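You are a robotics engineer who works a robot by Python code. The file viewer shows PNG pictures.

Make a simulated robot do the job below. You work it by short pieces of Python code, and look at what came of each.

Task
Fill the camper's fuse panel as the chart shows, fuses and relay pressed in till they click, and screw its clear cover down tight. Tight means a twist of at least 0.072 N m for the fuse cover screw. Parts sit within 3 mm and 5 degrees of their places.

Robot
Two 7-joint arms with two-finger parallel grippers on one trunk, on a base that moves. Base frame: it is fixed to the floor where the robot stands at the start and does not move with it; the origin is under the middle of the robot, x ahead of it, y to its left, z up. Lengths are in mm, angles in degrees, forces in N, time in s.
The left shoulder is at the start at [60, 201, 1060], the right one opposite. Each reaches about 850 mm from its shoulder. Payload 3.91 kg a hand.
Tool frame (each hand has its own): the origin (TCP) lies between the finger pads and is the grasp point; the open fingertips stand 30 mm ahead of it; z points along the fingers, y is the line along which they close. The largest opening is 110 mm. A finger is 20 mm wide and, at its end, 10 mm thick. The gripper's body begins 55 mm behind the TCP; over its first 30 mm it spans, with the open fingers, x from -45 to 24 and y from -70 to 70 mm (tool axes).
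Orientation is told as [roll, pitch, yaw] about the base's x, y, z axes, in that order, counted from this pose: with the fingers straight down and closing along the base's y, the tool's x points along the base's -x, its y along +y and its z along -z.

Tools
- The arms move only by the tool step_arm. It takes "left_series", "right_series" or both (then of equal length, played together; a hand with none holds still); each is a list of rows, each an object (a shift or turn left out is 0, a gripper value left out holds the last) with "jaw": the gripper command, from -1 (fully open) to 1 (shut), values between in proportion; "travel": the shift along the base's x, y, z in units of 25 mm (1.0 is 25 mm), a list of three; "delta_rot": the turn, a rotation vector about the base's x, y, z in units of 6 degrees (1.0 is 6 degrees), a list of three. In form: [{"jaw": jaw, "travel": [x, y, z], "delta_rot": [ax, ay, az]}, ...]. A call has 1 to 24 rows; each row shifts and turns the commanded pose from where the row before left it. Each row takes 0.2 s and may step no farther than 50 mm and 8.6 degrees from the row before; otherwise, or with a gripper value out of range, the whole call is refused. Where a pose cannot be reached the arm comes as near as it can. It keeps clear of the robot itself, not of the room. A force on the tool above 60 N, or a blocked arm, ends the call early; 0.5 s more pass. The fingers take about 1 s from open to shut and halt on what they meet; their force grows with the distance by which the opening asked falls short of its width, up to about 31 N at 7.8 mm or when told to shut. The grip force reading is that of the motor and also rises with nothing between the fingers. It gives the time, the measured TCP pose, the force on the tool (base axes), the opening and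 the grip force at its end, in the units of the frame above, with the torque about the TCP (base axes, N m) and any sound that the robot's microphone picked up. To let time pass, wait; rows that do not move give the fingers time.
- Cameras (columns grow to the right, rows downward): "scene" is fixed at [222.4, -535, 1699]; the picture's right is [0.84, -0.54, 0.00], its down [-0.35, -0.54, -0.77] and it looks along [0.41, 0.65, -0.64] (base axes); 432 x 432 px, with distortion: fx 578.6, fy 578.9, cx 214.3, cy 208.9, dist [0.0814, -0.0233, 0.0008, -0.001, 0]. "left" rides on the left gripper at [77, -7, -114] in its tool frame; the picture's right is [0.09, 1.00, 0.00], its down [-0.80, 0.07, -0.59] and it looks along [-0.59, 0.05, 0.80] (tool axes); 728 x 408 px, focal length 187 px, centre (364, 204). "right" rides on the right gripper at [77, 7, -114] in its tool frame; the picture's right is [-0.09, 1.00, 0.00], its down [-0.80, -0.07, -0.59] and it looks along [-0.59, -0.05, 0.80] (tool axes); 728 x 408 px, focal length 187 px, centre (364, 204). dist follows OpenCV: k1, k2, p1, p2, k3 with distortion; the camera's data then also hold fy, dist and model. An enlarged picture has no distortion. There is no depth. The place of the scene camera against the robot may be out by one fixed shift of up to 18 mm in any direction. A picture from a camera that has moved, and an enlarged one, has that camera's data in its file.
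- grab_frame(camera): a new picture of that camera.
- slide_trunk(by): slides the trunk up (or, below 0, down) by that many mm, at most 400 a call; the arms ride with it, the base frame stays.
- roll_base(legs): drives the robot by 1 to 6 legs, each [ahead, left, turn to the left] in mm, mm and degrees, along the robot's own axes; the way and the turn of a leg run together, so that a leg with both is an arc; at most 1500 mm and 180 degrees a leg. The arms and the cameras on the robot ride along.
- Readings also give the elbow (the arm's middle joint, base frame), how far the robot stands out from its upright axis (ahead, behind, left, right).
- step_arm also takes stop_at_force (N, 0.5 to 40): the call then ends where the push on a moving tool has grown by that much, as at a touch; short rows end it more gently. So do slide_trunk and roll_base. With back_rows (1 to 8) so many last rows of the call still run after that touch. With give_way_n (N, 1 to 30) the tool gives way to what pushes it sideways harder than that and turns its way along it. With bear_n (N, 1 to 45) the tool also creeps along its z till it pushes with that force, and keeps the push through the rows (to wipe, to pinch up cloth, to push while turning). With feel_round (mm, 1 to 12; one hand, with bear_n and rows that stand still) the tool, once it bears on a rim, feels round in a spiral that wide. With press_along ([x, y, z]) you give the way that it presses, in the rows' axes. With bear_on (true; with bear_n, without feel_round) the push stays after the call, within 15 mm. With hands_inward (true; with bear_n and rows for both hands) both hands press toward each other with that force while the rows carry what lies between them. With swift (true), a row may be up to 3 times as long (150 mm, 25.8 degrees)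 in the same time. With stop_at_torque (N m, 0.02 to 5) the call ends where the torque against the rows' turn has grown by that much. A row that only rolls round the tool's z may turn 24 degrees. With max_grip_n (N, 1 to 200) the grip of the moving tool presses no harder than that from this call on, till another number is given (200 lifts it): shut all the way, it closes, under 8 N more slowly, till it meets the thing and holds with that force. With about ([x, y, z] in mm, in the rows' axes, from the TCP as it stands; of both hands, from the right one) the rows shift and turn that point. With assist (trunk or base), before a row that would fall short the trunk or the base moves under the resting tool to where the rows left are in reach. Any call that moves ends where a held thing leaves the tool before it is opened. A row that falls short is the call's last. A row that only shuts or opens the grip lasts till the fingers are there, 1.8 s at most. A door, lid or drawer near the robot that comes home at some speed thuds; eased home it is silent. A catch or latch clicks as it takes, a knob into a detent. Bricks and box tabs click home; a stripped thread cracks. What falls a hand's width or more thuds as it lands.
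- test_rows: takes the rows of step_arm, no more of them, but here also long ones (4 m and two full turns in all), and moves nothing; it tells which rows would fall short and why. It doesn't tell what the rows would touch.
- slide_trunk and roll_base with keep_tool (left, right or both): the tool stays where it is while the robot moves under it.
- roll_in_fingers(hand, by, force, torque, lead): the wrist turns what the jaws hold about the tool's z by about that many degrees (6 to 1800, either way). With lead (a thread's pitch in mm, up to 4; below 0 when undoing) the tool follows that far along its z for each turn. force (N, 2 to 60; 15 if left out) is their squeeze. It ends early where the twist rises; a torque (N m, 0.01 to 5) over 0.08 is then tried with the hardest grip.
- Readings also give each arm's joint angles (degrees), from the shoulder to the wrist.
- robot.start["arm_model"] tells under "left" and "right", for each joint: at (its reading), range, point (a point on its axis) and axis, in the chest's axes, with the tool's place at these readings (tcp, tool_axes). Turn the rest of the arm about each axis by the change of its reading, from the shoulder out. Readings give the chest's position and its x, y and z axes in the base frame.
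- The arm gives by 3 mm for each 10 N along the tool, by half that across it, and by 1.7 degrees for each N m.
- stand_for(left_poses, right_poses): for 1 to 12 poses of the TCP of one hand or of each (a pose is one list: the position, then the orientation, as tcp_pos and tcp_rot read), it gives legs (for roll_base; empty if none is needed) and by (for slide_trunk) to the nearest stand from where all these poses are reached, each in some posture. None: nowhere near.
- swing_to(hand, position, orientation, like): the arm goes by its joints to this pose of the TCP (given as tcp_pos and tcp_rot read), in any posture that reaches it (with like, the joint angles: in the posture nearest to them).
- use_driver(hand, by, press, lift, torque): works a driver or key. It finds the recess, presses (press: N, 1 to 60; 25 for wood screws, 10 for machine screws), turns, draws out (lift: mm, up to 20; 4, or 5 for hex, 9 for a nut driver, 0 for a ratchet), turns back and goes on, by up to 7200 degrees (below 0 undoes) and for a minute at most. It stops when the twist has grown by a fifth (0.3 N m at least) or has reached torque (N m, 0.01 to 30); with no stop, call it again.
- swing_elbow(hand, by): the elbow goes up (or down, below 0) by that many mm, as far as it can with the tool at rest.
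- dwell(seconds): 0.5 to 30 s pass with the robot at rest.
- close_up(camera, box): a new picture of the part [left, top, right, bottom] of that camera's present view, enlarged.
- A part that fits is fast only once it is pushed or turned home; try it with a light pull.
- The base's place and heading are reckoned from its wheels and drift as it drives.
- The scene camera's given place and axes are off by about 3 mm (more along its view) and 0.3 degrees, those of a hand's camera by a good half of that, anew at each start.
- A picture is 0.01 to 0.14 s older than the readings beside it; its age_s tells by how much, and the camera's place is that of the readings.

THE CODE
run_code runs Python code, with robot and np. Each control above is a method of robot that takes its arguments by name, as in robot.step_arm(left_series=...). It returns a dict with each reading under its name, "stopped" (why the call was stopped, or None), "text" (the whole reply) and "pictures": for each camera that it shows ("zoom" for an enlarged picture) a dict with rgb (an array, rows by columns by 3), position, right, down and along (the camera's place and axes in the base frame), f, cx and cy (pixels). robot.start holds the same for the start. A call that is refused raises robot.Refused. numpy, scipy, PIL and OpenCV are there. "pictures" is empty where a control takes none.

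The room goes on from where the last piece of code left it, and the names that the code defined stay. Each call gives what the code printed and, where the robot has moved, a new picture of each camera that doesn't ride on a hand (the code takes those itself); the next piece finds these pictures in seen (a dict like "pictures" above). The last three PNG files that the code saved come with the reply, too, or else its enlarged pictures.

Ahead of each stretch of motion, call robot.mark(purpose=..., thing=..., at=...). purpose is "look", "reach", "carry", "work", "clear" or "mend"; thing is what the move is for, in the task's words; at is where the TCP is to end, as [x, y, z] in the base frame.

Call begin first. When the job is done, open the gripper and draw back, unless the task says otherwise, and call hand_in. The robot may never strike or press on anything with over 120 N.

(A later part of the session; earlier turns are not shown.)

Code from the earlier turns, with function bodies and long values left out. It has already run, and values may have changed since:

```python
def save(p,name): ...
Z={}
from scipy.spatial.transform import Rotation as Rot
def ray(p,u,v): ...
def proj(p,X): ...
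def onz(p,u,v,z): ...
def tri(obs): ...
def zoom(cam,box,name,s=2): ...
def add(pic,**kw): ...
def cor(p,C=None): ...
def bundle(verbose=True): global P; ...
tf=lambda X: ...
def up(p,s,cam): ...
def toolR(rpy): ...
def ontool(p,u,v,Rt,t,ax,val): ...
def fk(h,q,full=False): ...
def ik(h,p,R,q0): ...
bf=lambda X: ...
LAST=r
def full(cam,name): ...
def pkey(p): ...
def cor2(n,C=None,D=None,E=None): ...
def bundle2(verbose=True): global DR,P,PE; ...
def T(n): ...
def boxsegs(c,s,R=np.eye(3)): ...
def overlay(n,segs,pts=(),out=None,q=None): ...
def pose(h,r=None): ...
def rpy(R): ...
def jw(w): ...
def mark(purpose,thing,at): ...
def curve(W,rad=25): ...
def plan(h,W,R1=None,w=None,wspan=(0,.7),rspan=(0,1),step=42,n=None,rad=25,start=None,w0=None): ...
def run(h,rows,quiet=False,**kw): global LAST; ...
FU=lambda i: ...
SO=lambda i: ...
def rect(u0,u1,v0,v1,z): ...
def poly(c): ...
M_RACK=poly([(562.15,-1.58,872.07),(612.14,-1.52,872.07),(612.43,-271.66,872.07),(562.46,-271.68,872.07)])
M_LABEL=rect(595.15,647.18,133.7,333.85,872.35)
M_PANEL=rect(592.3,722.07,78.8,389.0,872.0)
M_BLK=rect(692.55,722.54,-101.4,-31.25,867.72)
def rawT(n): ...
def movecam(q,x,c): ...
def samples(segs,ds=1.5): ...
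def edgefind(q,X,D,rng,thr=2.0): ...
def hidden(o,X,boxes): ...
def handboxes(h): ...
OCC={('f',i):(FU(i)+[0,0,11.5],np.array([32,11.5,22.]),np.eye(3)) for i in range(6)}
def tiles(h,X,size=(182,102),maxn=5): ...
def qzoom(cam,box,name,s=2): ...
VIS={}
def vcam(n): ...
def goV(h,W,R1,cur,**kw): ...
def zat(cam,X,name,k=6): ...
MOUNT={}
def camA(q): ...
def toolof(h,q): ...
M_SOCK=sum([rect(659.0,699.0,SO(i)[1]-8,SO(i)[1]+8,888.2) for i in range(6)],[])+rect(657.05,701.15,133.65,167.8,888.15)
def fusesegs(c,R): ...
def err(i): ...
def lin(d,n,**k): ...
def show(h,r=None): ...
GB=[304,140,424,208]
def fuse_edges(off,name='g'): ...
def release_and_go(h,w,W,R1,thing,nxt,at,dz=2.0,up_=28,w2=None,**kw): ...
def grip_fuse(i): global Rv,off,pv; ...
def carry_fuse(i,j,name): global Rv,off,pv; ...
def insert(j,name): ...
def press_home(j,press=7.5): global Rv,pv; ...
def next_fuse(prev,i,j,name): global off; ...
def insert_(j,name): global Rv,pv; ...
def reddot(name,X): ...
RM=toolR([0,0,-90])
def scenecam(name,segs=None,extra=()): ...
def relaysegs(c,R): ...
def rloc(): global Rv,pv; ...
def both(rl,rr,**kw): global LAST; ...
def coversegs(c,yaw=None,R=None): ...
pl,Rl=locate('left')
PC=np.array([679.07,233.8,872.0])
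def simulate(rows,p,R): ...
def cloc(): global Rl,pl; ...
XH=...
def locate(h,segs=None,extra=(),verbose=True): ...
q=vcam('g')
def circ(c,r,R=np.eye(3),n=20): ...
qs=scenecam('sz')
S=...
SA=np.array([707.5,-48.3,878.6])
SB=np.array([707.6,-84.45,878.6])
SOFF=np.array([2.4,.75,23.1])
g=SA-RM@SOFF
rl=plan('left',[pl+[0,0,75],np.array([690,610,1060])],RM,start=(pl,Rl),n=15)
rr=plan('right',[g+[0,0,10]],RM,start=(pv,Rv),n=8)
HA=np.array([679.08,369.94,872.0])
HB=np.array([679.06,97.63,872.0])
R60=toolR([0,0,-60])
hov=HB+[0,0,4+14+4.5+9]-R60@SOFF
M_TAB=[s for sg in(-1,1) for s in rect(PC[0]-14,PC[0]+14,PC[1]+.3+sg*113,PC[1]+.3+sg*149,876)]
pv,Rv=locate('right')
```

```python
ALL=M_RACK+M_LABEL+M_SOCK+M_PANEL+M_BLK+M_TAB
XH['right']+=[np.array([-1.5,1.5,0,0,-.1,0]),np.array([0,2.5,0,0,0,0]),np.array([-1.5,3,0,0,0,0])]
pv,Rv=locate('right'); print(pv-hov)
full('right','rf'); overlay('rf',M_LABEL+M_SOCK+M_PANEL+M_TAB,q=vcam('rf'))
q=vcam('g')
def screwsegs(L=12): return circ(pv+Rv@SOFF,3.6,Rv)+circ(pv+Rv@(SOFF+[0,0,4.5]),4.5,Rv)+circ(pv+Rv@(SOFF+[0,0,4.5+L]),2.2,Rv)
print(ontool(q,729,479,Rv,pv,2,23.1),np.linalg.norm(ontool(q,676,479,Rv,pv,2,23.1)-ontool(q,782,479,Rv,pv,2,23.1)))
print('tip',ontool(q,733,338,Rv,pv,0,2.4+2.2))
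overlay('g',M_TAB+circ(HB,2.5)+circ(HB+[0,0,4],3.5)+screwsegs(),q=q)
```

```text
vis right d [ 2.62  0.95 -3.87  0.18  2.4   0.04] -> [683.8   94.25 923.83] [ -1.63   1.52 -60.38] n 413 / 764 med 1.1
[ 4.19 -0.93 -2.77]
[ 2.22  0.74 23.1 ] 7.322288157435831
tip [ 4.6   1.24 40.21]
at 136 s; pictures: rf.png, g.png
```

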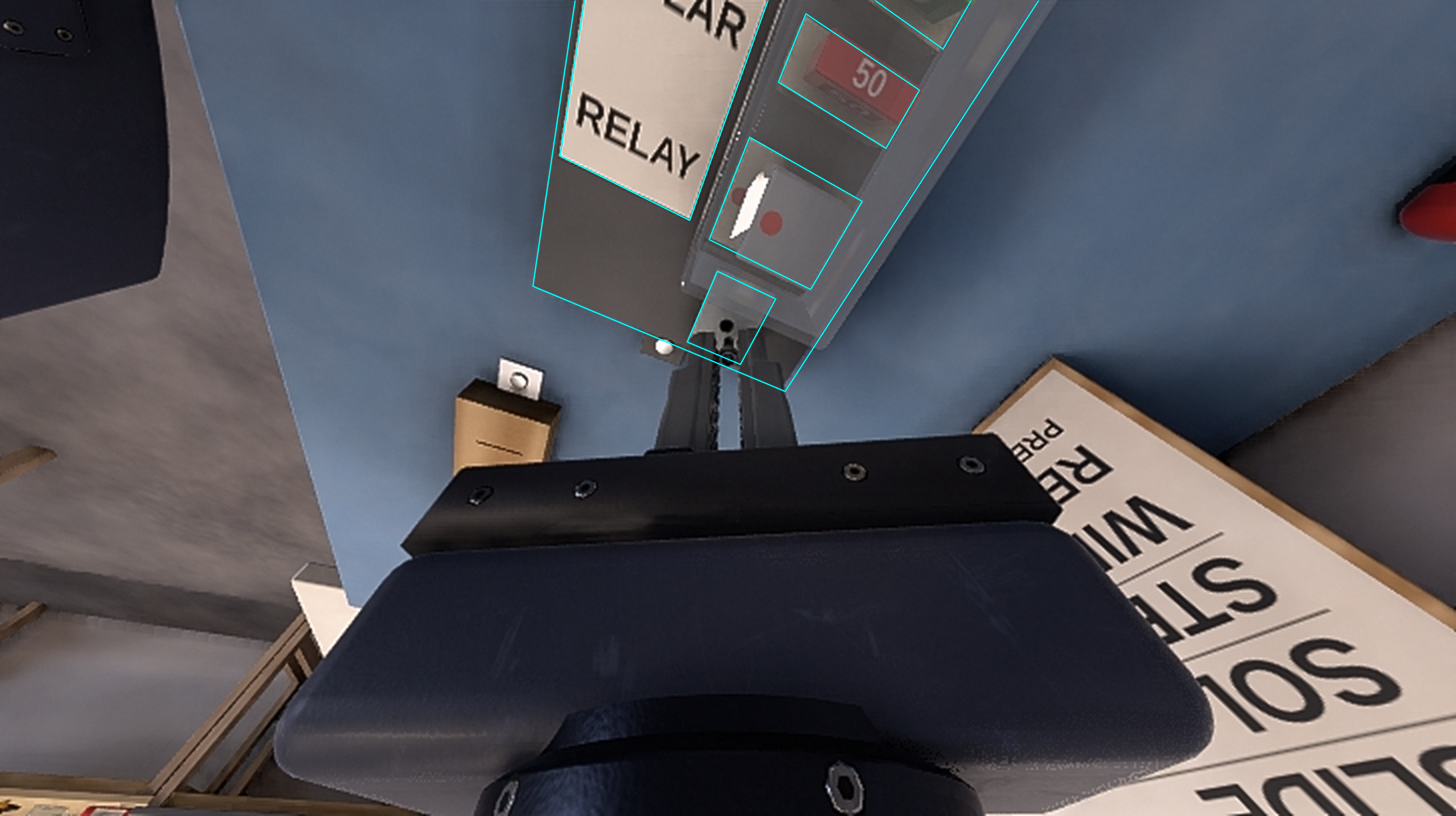

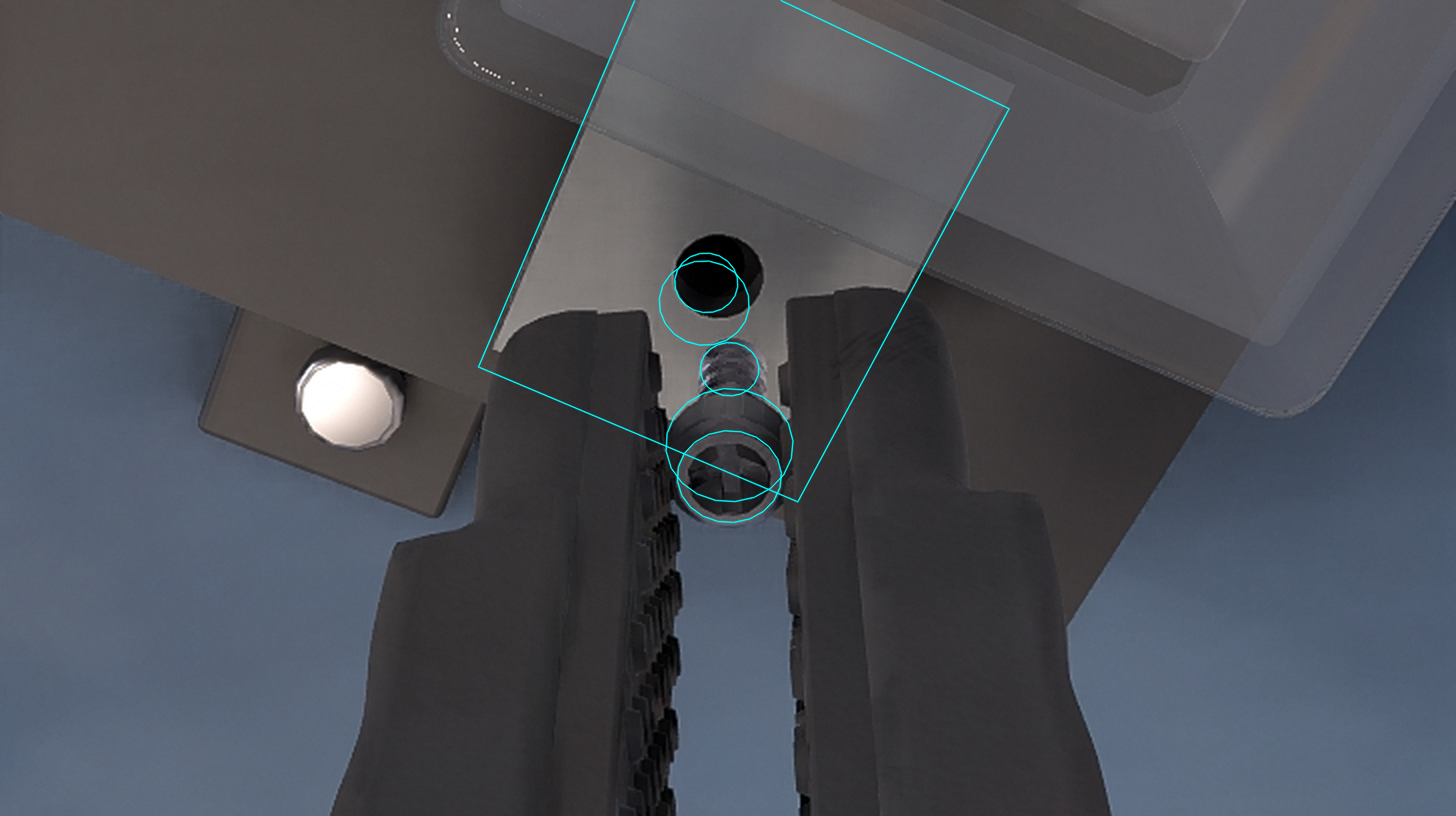

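```python
A_=lambda *a: np.array(a,float)
M_PANEL2=[(A_(592.3,78.8,872),A_(722.07,78.8,872)),(A_(592.3,389,872),A_(722.07,389,872)),(A_(592.3,78.8,872),A_(592.3,389,872)),(A_(722.07,78.8,872),A_(722.07,104,872)),(A_(722.07,364,872),A_(722.07,389,872))]
ALL=M_RACK+M_LABEL+M_SOCK+M_PANEL2+M_BLK
def locate(h,segs=None,extra=(),verbose=True):
    segs=ALL if segs is None else segs
    p,R=pose(h); X,D=samples(segs)
    o=p+R@MOUNT[h][0]
    k=~hidden(o,X,handboxes('left')+handboxes('right')+list(OCC.values())+list(extra)); X,D=X[k],D[k]
    Q=[]
    for i,b in enumerate(tiles(h,X)):
        qzoom(h,b,'_z%d'%i); q=rawT('_z%d'%i); q['_f']=q['rgb'].astype(np.float32); Q.append(q)
    p,R=toolof(h,Q[0]); best=None
    for x in [np.zeros(6)]+XH[h]:
        for rng,fs in((24,5),(14,3),(8,1.5),(5,.7)):
            M=[edgefind(movecam(q,x,p),X,D,rng,1.0) for q in Q]
            res=lambda x: np.concatenate([((proj(movecam(q,x,p),X[I])-uv)*nn).sum(1) for q,(I,uv,nn) in zip(Q,M)])
            pri=np.diag((3*fs/np.array([3,3,1.5,.25,.25,.2]))**2)
            for it in range(6):
                f=res(x); J=np.stack([(res(x+.01*e)-f)/.01 for e in np.eye(6)],1); w=1/(1+(f/fs)**2)
                x=x-np.linalg.solve(J.T@(J*w[:,None])+pri,J.T@(w*f)+pri@x)
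        f=res(x); sc=(abs(f)<1.2).sum()
        if best is None or sc>best[0]: best=(sc,x,f)
    sc,x,f=best
    pv=p+x[:3]; Rv=Rot.from_rotvec(np.radians(x[3:])).as_matrix()@R
    VIS[h]=(x,p)
    if verbose: print('vis',h,'d',x,'->',pv,rpy(Rv),'n',sc,'/',len(f),'med',round(float(np.median(abs(f))),2))
    return pv,Rv
pv,Rv=locate('right'); print(pv-hov)
q=vcam('g'); print('tab hole',onz(q,719,276,876))
Z['g']['rgb']=(255*(Z['g']['rgb']/255.)**.55).astype('uint8')
overlay('g',M_TAB+circ(HB,2.5)+circ(HB+[0,0,4],3.5)+screwsegs()+M_PANEL2,q=q)
```

```text
vis right d [ 0.26  1.19 -0.36 -0.23  0.01 -0.06] -> [681.44  94.48 927.34] [  0.24  -0.02 -60.45] n 514 / 574 med 0.31
[ 1.83 -0.69  0.74]
tab hole [679.46  98.71 876.  ]
at 136 s; pictures: g.png
```

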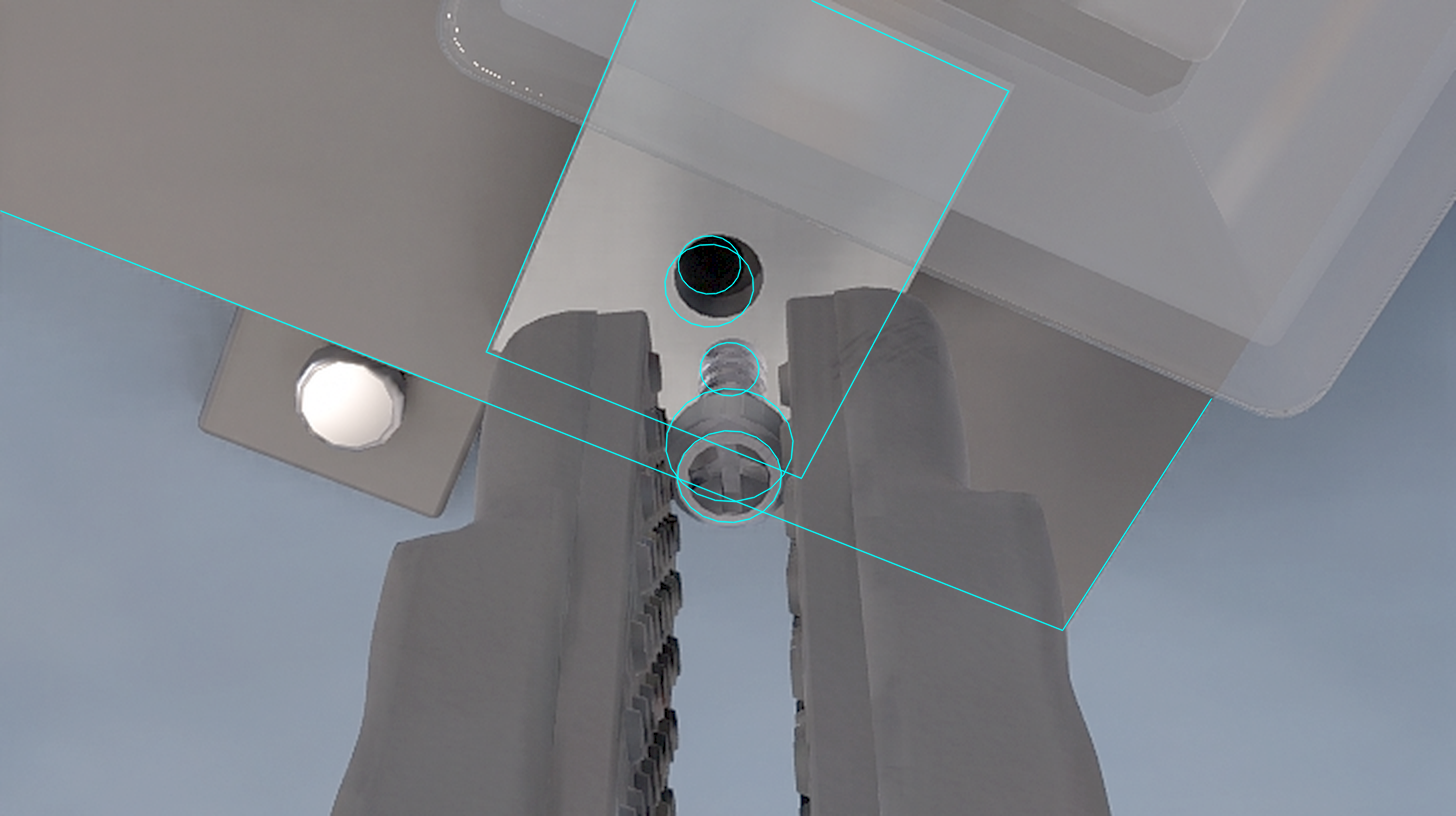

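```python
TIP=np.array([2.3,1.0,39.6]); AIM=np.array([679.25,98.0,872.])
def sloc():
    global pv,Rv
    pv,Rv=locate('right'); e=pv+Rv@TIP-AIM; print('tip off',e); return e
e=pv+Rv@TIP-AIM; print(e)
run('right',lin([-.85*e[0],-.85*e[1],-(e[2]-6.5)],2)); e=sloc()
if np.abs(e[:2]).max()<1.3:
    run('right',lin([-.7*e[0],-.7*e[1],-1],1)+lin([0,0,-11],5),stop_at_force=4); e=sloc()
def bright(n,g=.6): Z[n]['rgb']=(255*(Z[n]['rgb']/255.)**g).astype('uint8')
qzoom('right',GB,'g'); bright('g'); overlay('g',[],q=vcam('g'))
zat('scene',HB+[0,0,20],'sz',8);
```

```text
[ 2.08 -0.95 15.75]
t 136.9 right [681.12  97.05 915.3 ] [  0.3    0.3  -60.65] F [ 0.02  0.1  -0.4 ] M [0.02 0.02 0.  ] w 7.8 g 30.8 stop None {}
vis right d [-0.95  1.   -0.39 -0.24  0.07  0.  ] -> [679.5   94.71 917.3 ] [  0.2    0.01 -60.48] n 464 / 517 med 0.32
tip off [ 0.11 -0.72  5.7 ]
t 138.8 right [681.47  96.78 905.4 ] [  0.3    0.3  -60.65] F [-1.    0.61 -0.5 ] M [-0.01 -0.02  0.03] w 7.8 g 31.0 stop stopped in row 6 (right hand): the force on the tool changed by as much as was asked; the commanded pose now lies on the row's line, as far along as the tool got {}
vis right d [-0.61 -0.97 -0.59 -0.08 -0.2  -0.04] -> [679.64  95.12 906.69] [  0.36   0.1  -60.46] n 479 / 550 med 0.25
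tip off [ 0.31 -0.2  -4.9 ]
at 139 s; pictures: scene, g.png, sz.png
```

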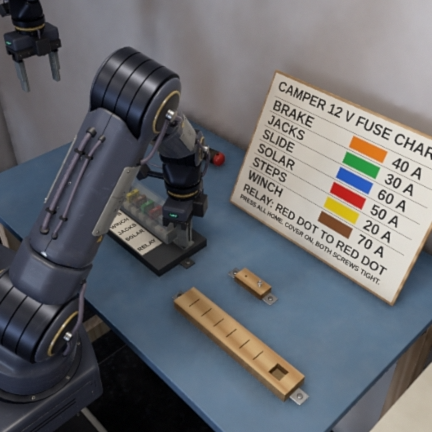

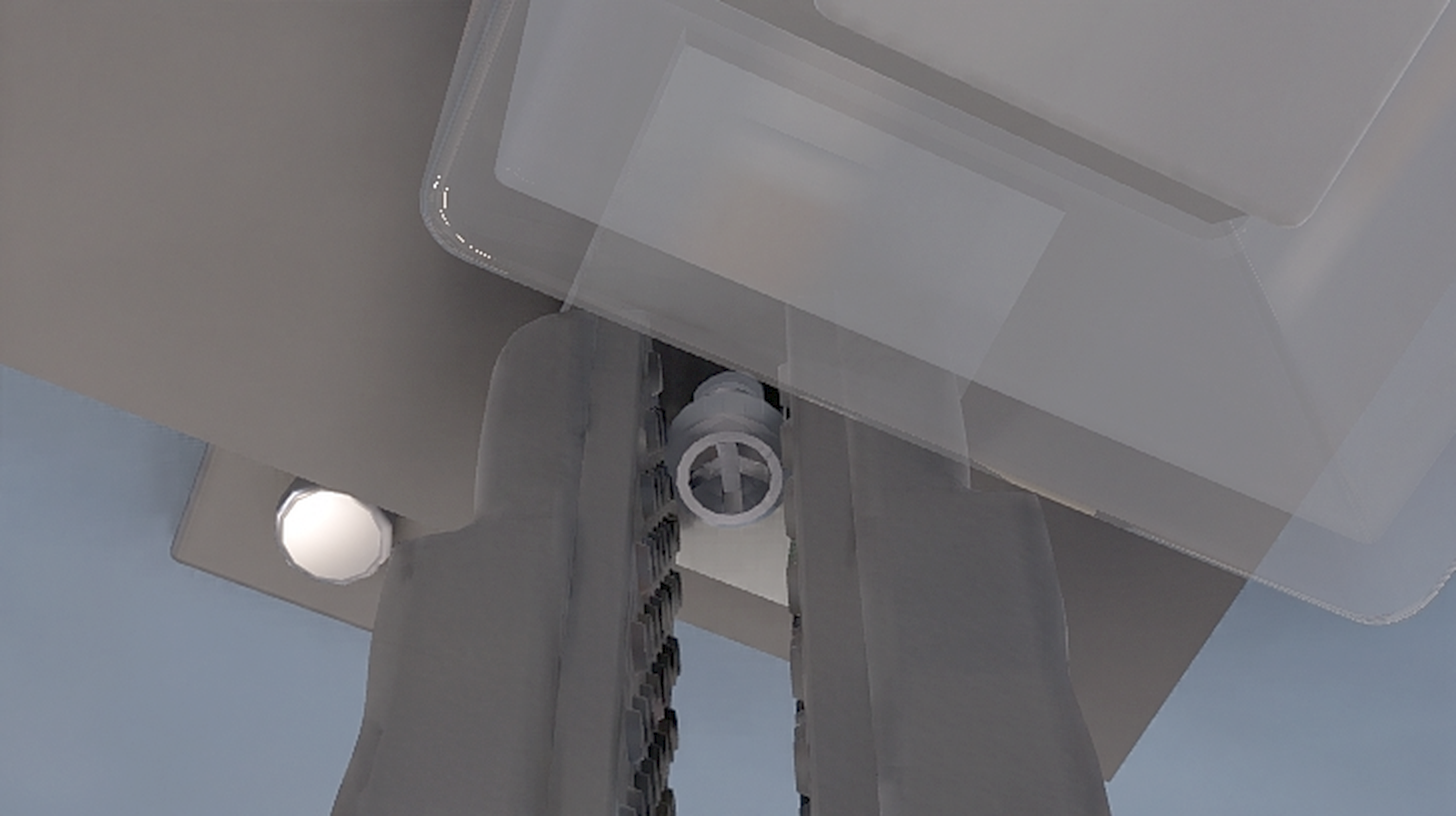

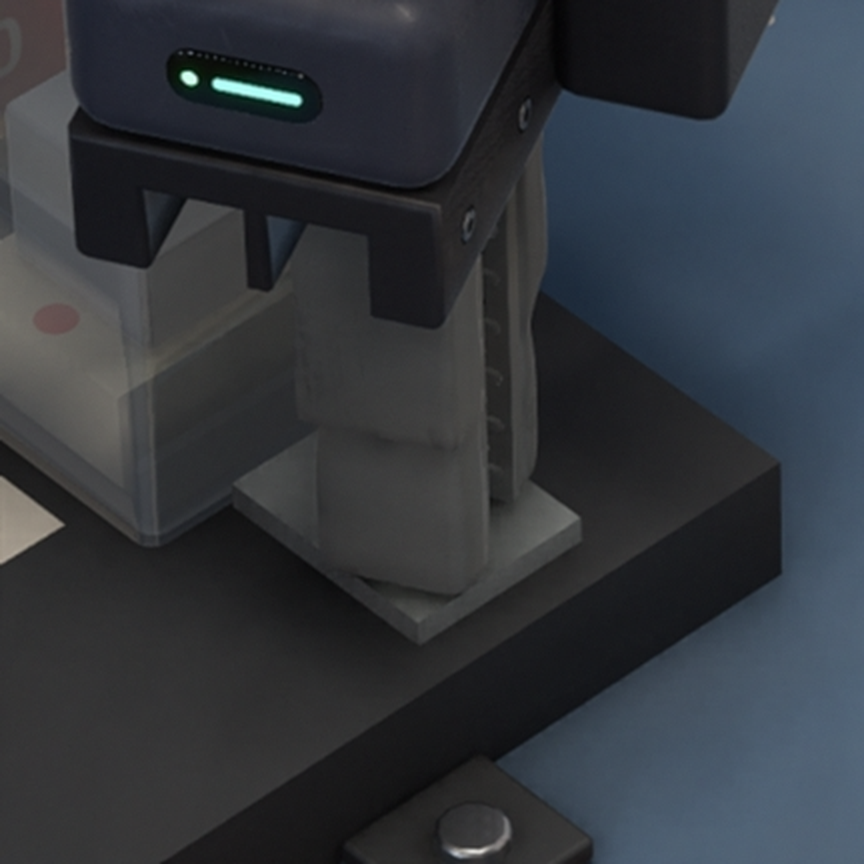

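```python
SOFF=np.array([2.3,.75,24.2]); g=SB-R60@SOFF
mark('clear','fuse cover screw',pv+[0,0,25])
run('right',[{'jaw':jw(14)}],quiet=True)
mark('reach','fuse cover screw',g)
run('right',plan('right',[pv+[0,0,30],g+[0,0,34],g+[0,0,10]],R60,start=(pv,Rv),rad=14,w=18,wspan=(.4,.7)))
pv,Rv=locate('right'); print(pv-g)
qzoom('right',GB,'g'); overlay('g',M_BLK,[SB],q=vcam('g'))
zat('scene',HB+[0,0,10],'sz',10); qs=scenecam('sz'); 
```

```text
t 142.1 right [707.63 -85.43 915.1 ] [  0.2    0.   -60.05] F [-0.35  0.27 -0.2 ] M [-0.02 -0.01  0.03] w 18.2 g 0.0 stop None {}
vis right d [-0.37 -0.62  1.1   0.09 -0.33  0.1 ] -> [706.53 -87.92 916.77] [  0.64  -0.33 -59.92] n 398 / 428 med 0.17
[-1.57 -1.1  13.97]
scene shift 2.2642331687958404 2.0954838574759265 120
at 142 s; pictures: scene, g.png, sz.png
```

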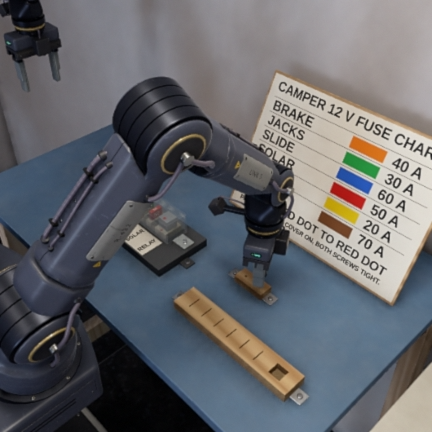

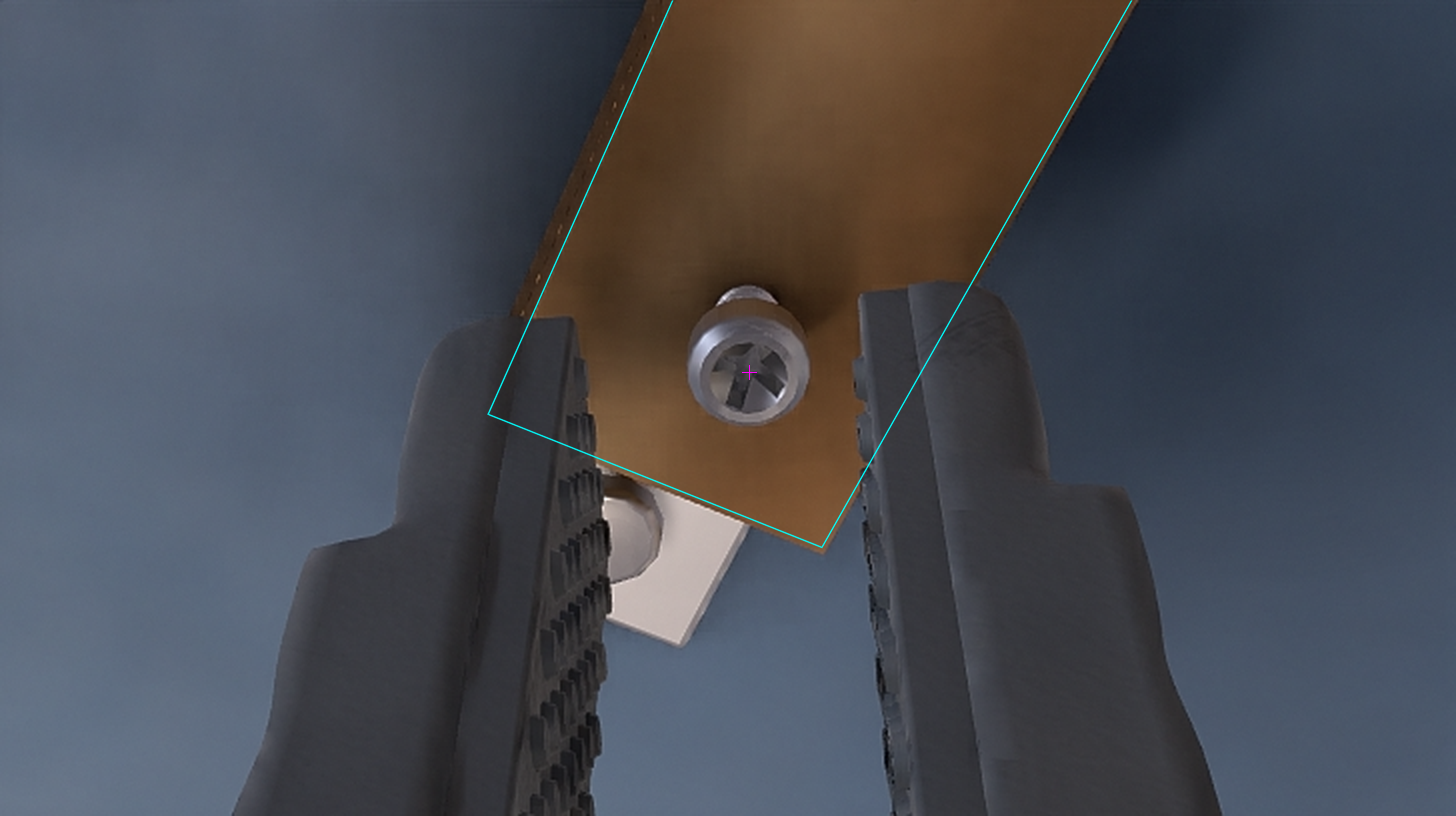

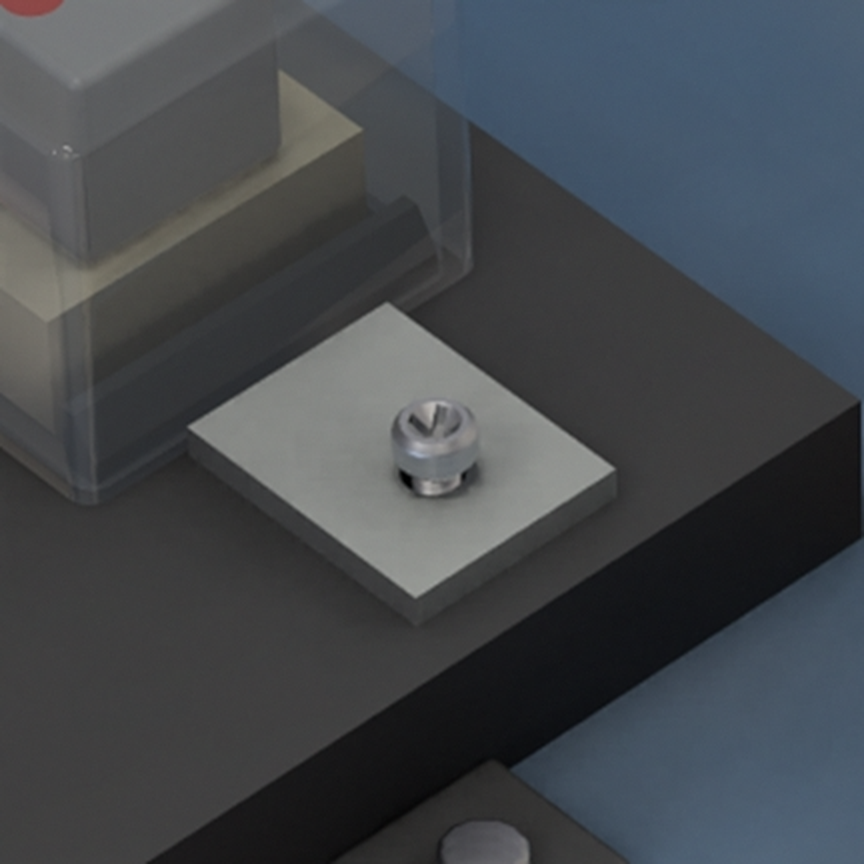

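```python
o,d=ray(qs,434,419); t=((HB-o)[:2]@d[:2])/(d[:2]@d[:2]); print('screw B top',o+t*d)
run('right',plan('right',[g+.15*np.r_[(pv-g)[:2],0]+[0,0,1.2]],Rot.from_rotvec(.5*Rot.from_matrix(Rv@R60.T).as_rotvec()).as_matrix()@R60,start=(pv,Rv)))
pv,Rv=locate('right'); print(pv-g, Rv.T@(SB-pv))
qzoom('right',GB,'g'); overlay('g',M_BLK,[SB],q=vcam('g'))
```

```text
screw B top [679.    97.68 884.35]
t 143.0 right [710.82 -84.24 901.3 ] [ -0.4    0.3  -60.25] F [-0.02  0.41  0.8 ] M [0.   0.02 0.01] w 18.2 g 0.0 stop None {}
vis right d [-0.76 -0.49  0.75  0.02 -0.09 -0.05] -> [709.29 -86.87 902.89] [ -0.18   0.11 -59.93] n 401 / 473 med 0.15
[ 1.19 -0.05  0.09] [ 2.9  -0.18 24.29]
at 143 s; pictures: scene, g.png
```

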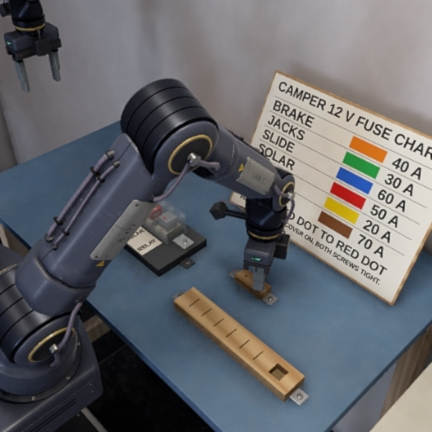

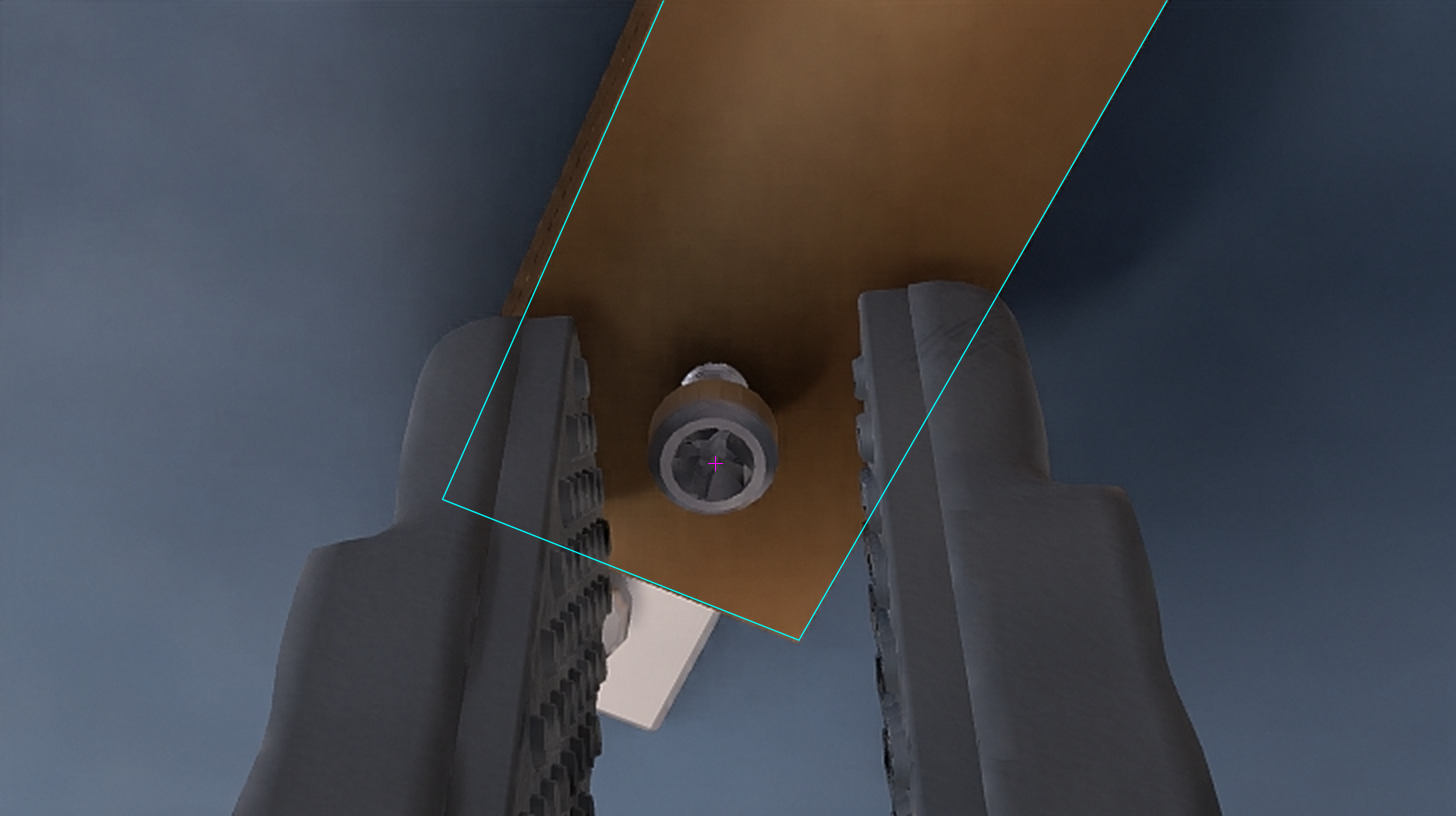

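```python
run('right',lin(Rv@[.3,-.9,0],1)+[{'jaw':1.0}])
assert 6<LAST['right_grip_width']<9.5
pv,Rv=locate('right'); so=Rv.T@(SB-pv); print(so)
qzoom('right',GB,'g0'); bright('g0'); save(Z['g0'],'g0.png')
hov=HA+[0,1,4+12+4.5+9]-R60@SOFF
mark('carry','fuse cover screw',HA+[0,0,12.3]-R60@SOFF)
rows=plan('right',[pv+[0,0,76],hov+[0,0,56],hov],R60,start=(pv,Rv),rad=24)
for p,R in simulate(rows,pv,Rv): print(p+R@[2.3,1,41],end=' ')
print(robot.test_rows(right_series=rows)['text'])
run('right',rows)
pv,Rv=locate('right'); print(pv-hov)
SOFF=np.array([so[0],.75,so[2]])
qzoom('right',GB,'g'); q=vcam('g'); bright('g'); overlay('g',M_TAB+circ(HA,2.5)+circ(HA+[0,0,4],3.5)+screwsegs()+M_PANEL2,q=q)
```

```text
t 144.3 right [711.29 -84.44 901.3 ] [ -0.5    0.3  -60.25] F [0.14 0.69 0.2 ] M [ 0.04 -0.02  0.01] w 8.2 g 31.1 stop None {}
vis right d [-0.22 -1.09  0.59  0.08 -0.18 -0.02] -> [708.69 -86.5  902.4 ] [ -0.23   0.08 -59.91] n 373 / 404 med 0.14
[ 2.29  0.18 23.8 ]
[708.24 -84.04 865.13] [708.24 -84.04 875.84] [708.25 -84.04 892.79] [708.25 -83.9  915.24] [707.14 -66.41 933.76] [705.17 -35.59 937.75] [702.98  -1.09 938.  ] [700.62  35.98 938.27] [698.14  74.88 938.55] [695.59 114.88 938.84] [693.02 155.24 939.13] [690.47 195.24 939.42] [687.99 234.14 939.71] [685.63 271.21 939.98] [683.43 305.71 940.23] [681.45 336.91 940.45] [679.77 363.24 936.23] [679.28 371.06 916.09] [679.29 371.06 899.14] [679.29 371.06 888.43] [679.3  371.06 884.7 ] every row is in reach
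t 148.8 right [681.14 371.01 922.2 ] [ -0.3    0.3  -60.15] F [ 0.35  0.24 -1.3 ] M [ 0.   -0.03  0.  ] w 7.6 g 31.0 stop None {}
vis right d [-0.86  0.1   0.57 -0.41 -0.24  0.07] -> [679.41 370.25 923.42] [ -0.26  -0.42 -59.87] n 473 / 486 med 0.37
[-0.18  1.68 -2.28]
at 149 s; pictures: scene, g0.png, g.png
```

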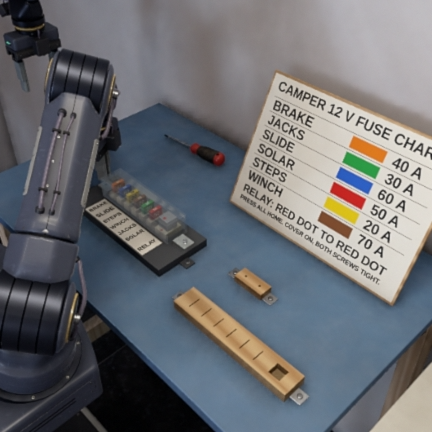

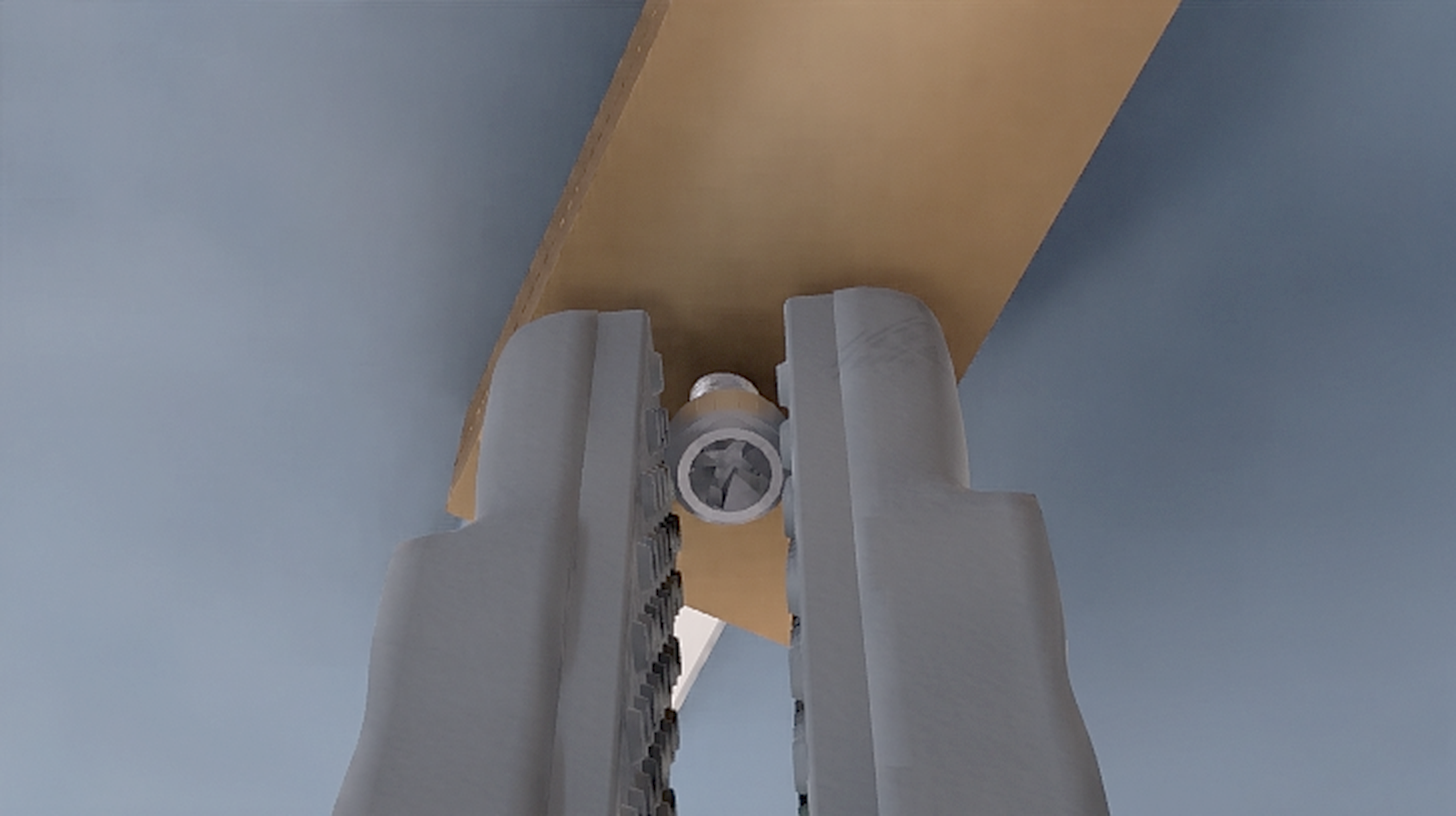

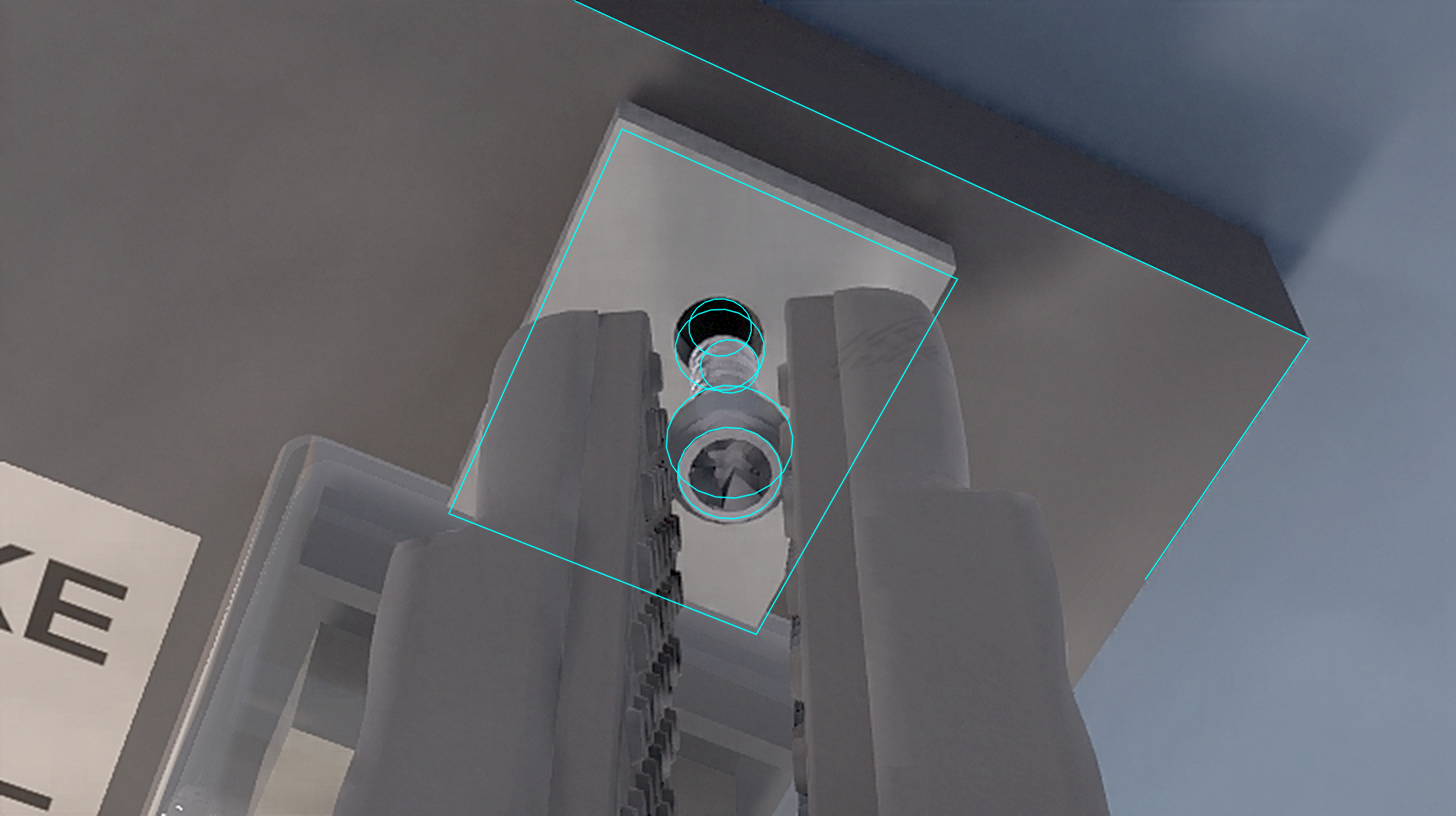

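```python
TIP=np.array([2.25,.3,40.3]); AIM=np.array([678.95,370.25,872.])
e=pv+Rv@TIP-AIM; print(e)
run('right',lin([-.8*e[0],-.8*e[1],-(e[2]-6.5)],2)); e=sloc()
if np.abs(e[:2]).max()<1.3:
    run('right',lin([-.7*e[0],-.7*e[1],-1],1)+lin([0,0,-(e[2]+5)],5),stop_at_force=4); e=sloc()
qzoom('right',GB,'g'); bright('g'); overlay('g',[],q=vcam('g'))
```

```text
[-0.43  1.75 11.1 ]
t 149.6 right [681.12 370.4  918.7 ] [ -0.3    0.3  -60.15] F [-0.08 -0.39  0.4 ] M [0.01 0.04 0.03] w 7.6 g 31.2 stop None {}
vis right d [-0.88  0.74 -0.31 -0.29 -0.1  -0.02] -> [679.69 368.32 919.54] [ -0.23  -0.26 -59.92] n 298 / 306 med 0.32
tip off [-0.17 -0.08  7.23]
t 151.3 right [682.55 369.91 905.3 ] [ -0.3    0.3  -60.15] F [-1.37 -2.27 -1.3 ] M [-0.03  0.1   0.  ] w 7.9 g 31.2 stop None {}
vis right d [-0.38  0.96  0.04 -0.31 -0.13  0.  ] -> [679.69 367.89 906.86] [ -0.34  -0.26 -59.91] n 268 / 275 med 0.34
tip off [-0.25 -0.54 -5.45]
at 151 s; pictures: scene, g.png
```

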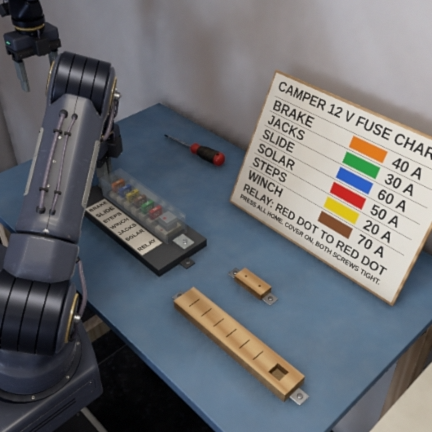

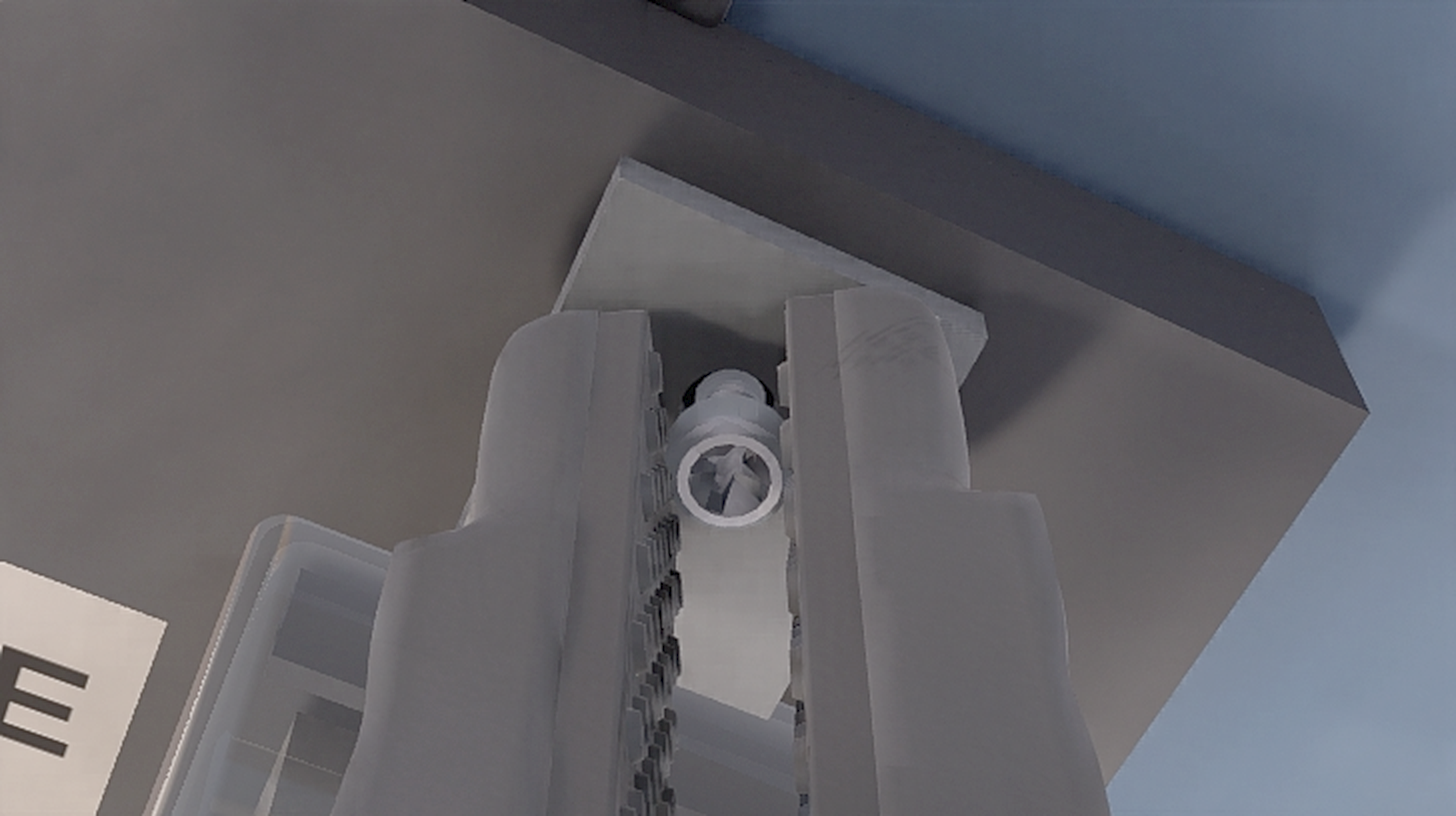

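```python
DC=np.array([936,358,865.])
pl,Rl=locate('left')
zat('right',DC,'d_r',1.6); zat('left',DC,'d_l',3); zat('scene',DC,'d_s',7);
```

```text
Traceback (most recent call last):
  File "code57", line 3, in <module>
    pl,Rl=locate('left')
          ~~~~~~^^^^^^^^
  File "code51", line 13, in locate
    p,R=toolof(h,Q[0]); best=None
                 ~^^^
IndexError: list index out of range
at 151 s; pictures: none, as the robot has not moved
```

```python
zat('right',DC,'d_r',2.5); zat('left',DC,'d_l',3); zat('scene',DC,'d_s',7);
```

```text
at 151 s; pictures: d_r.png, d_l.png, d_s.png
```

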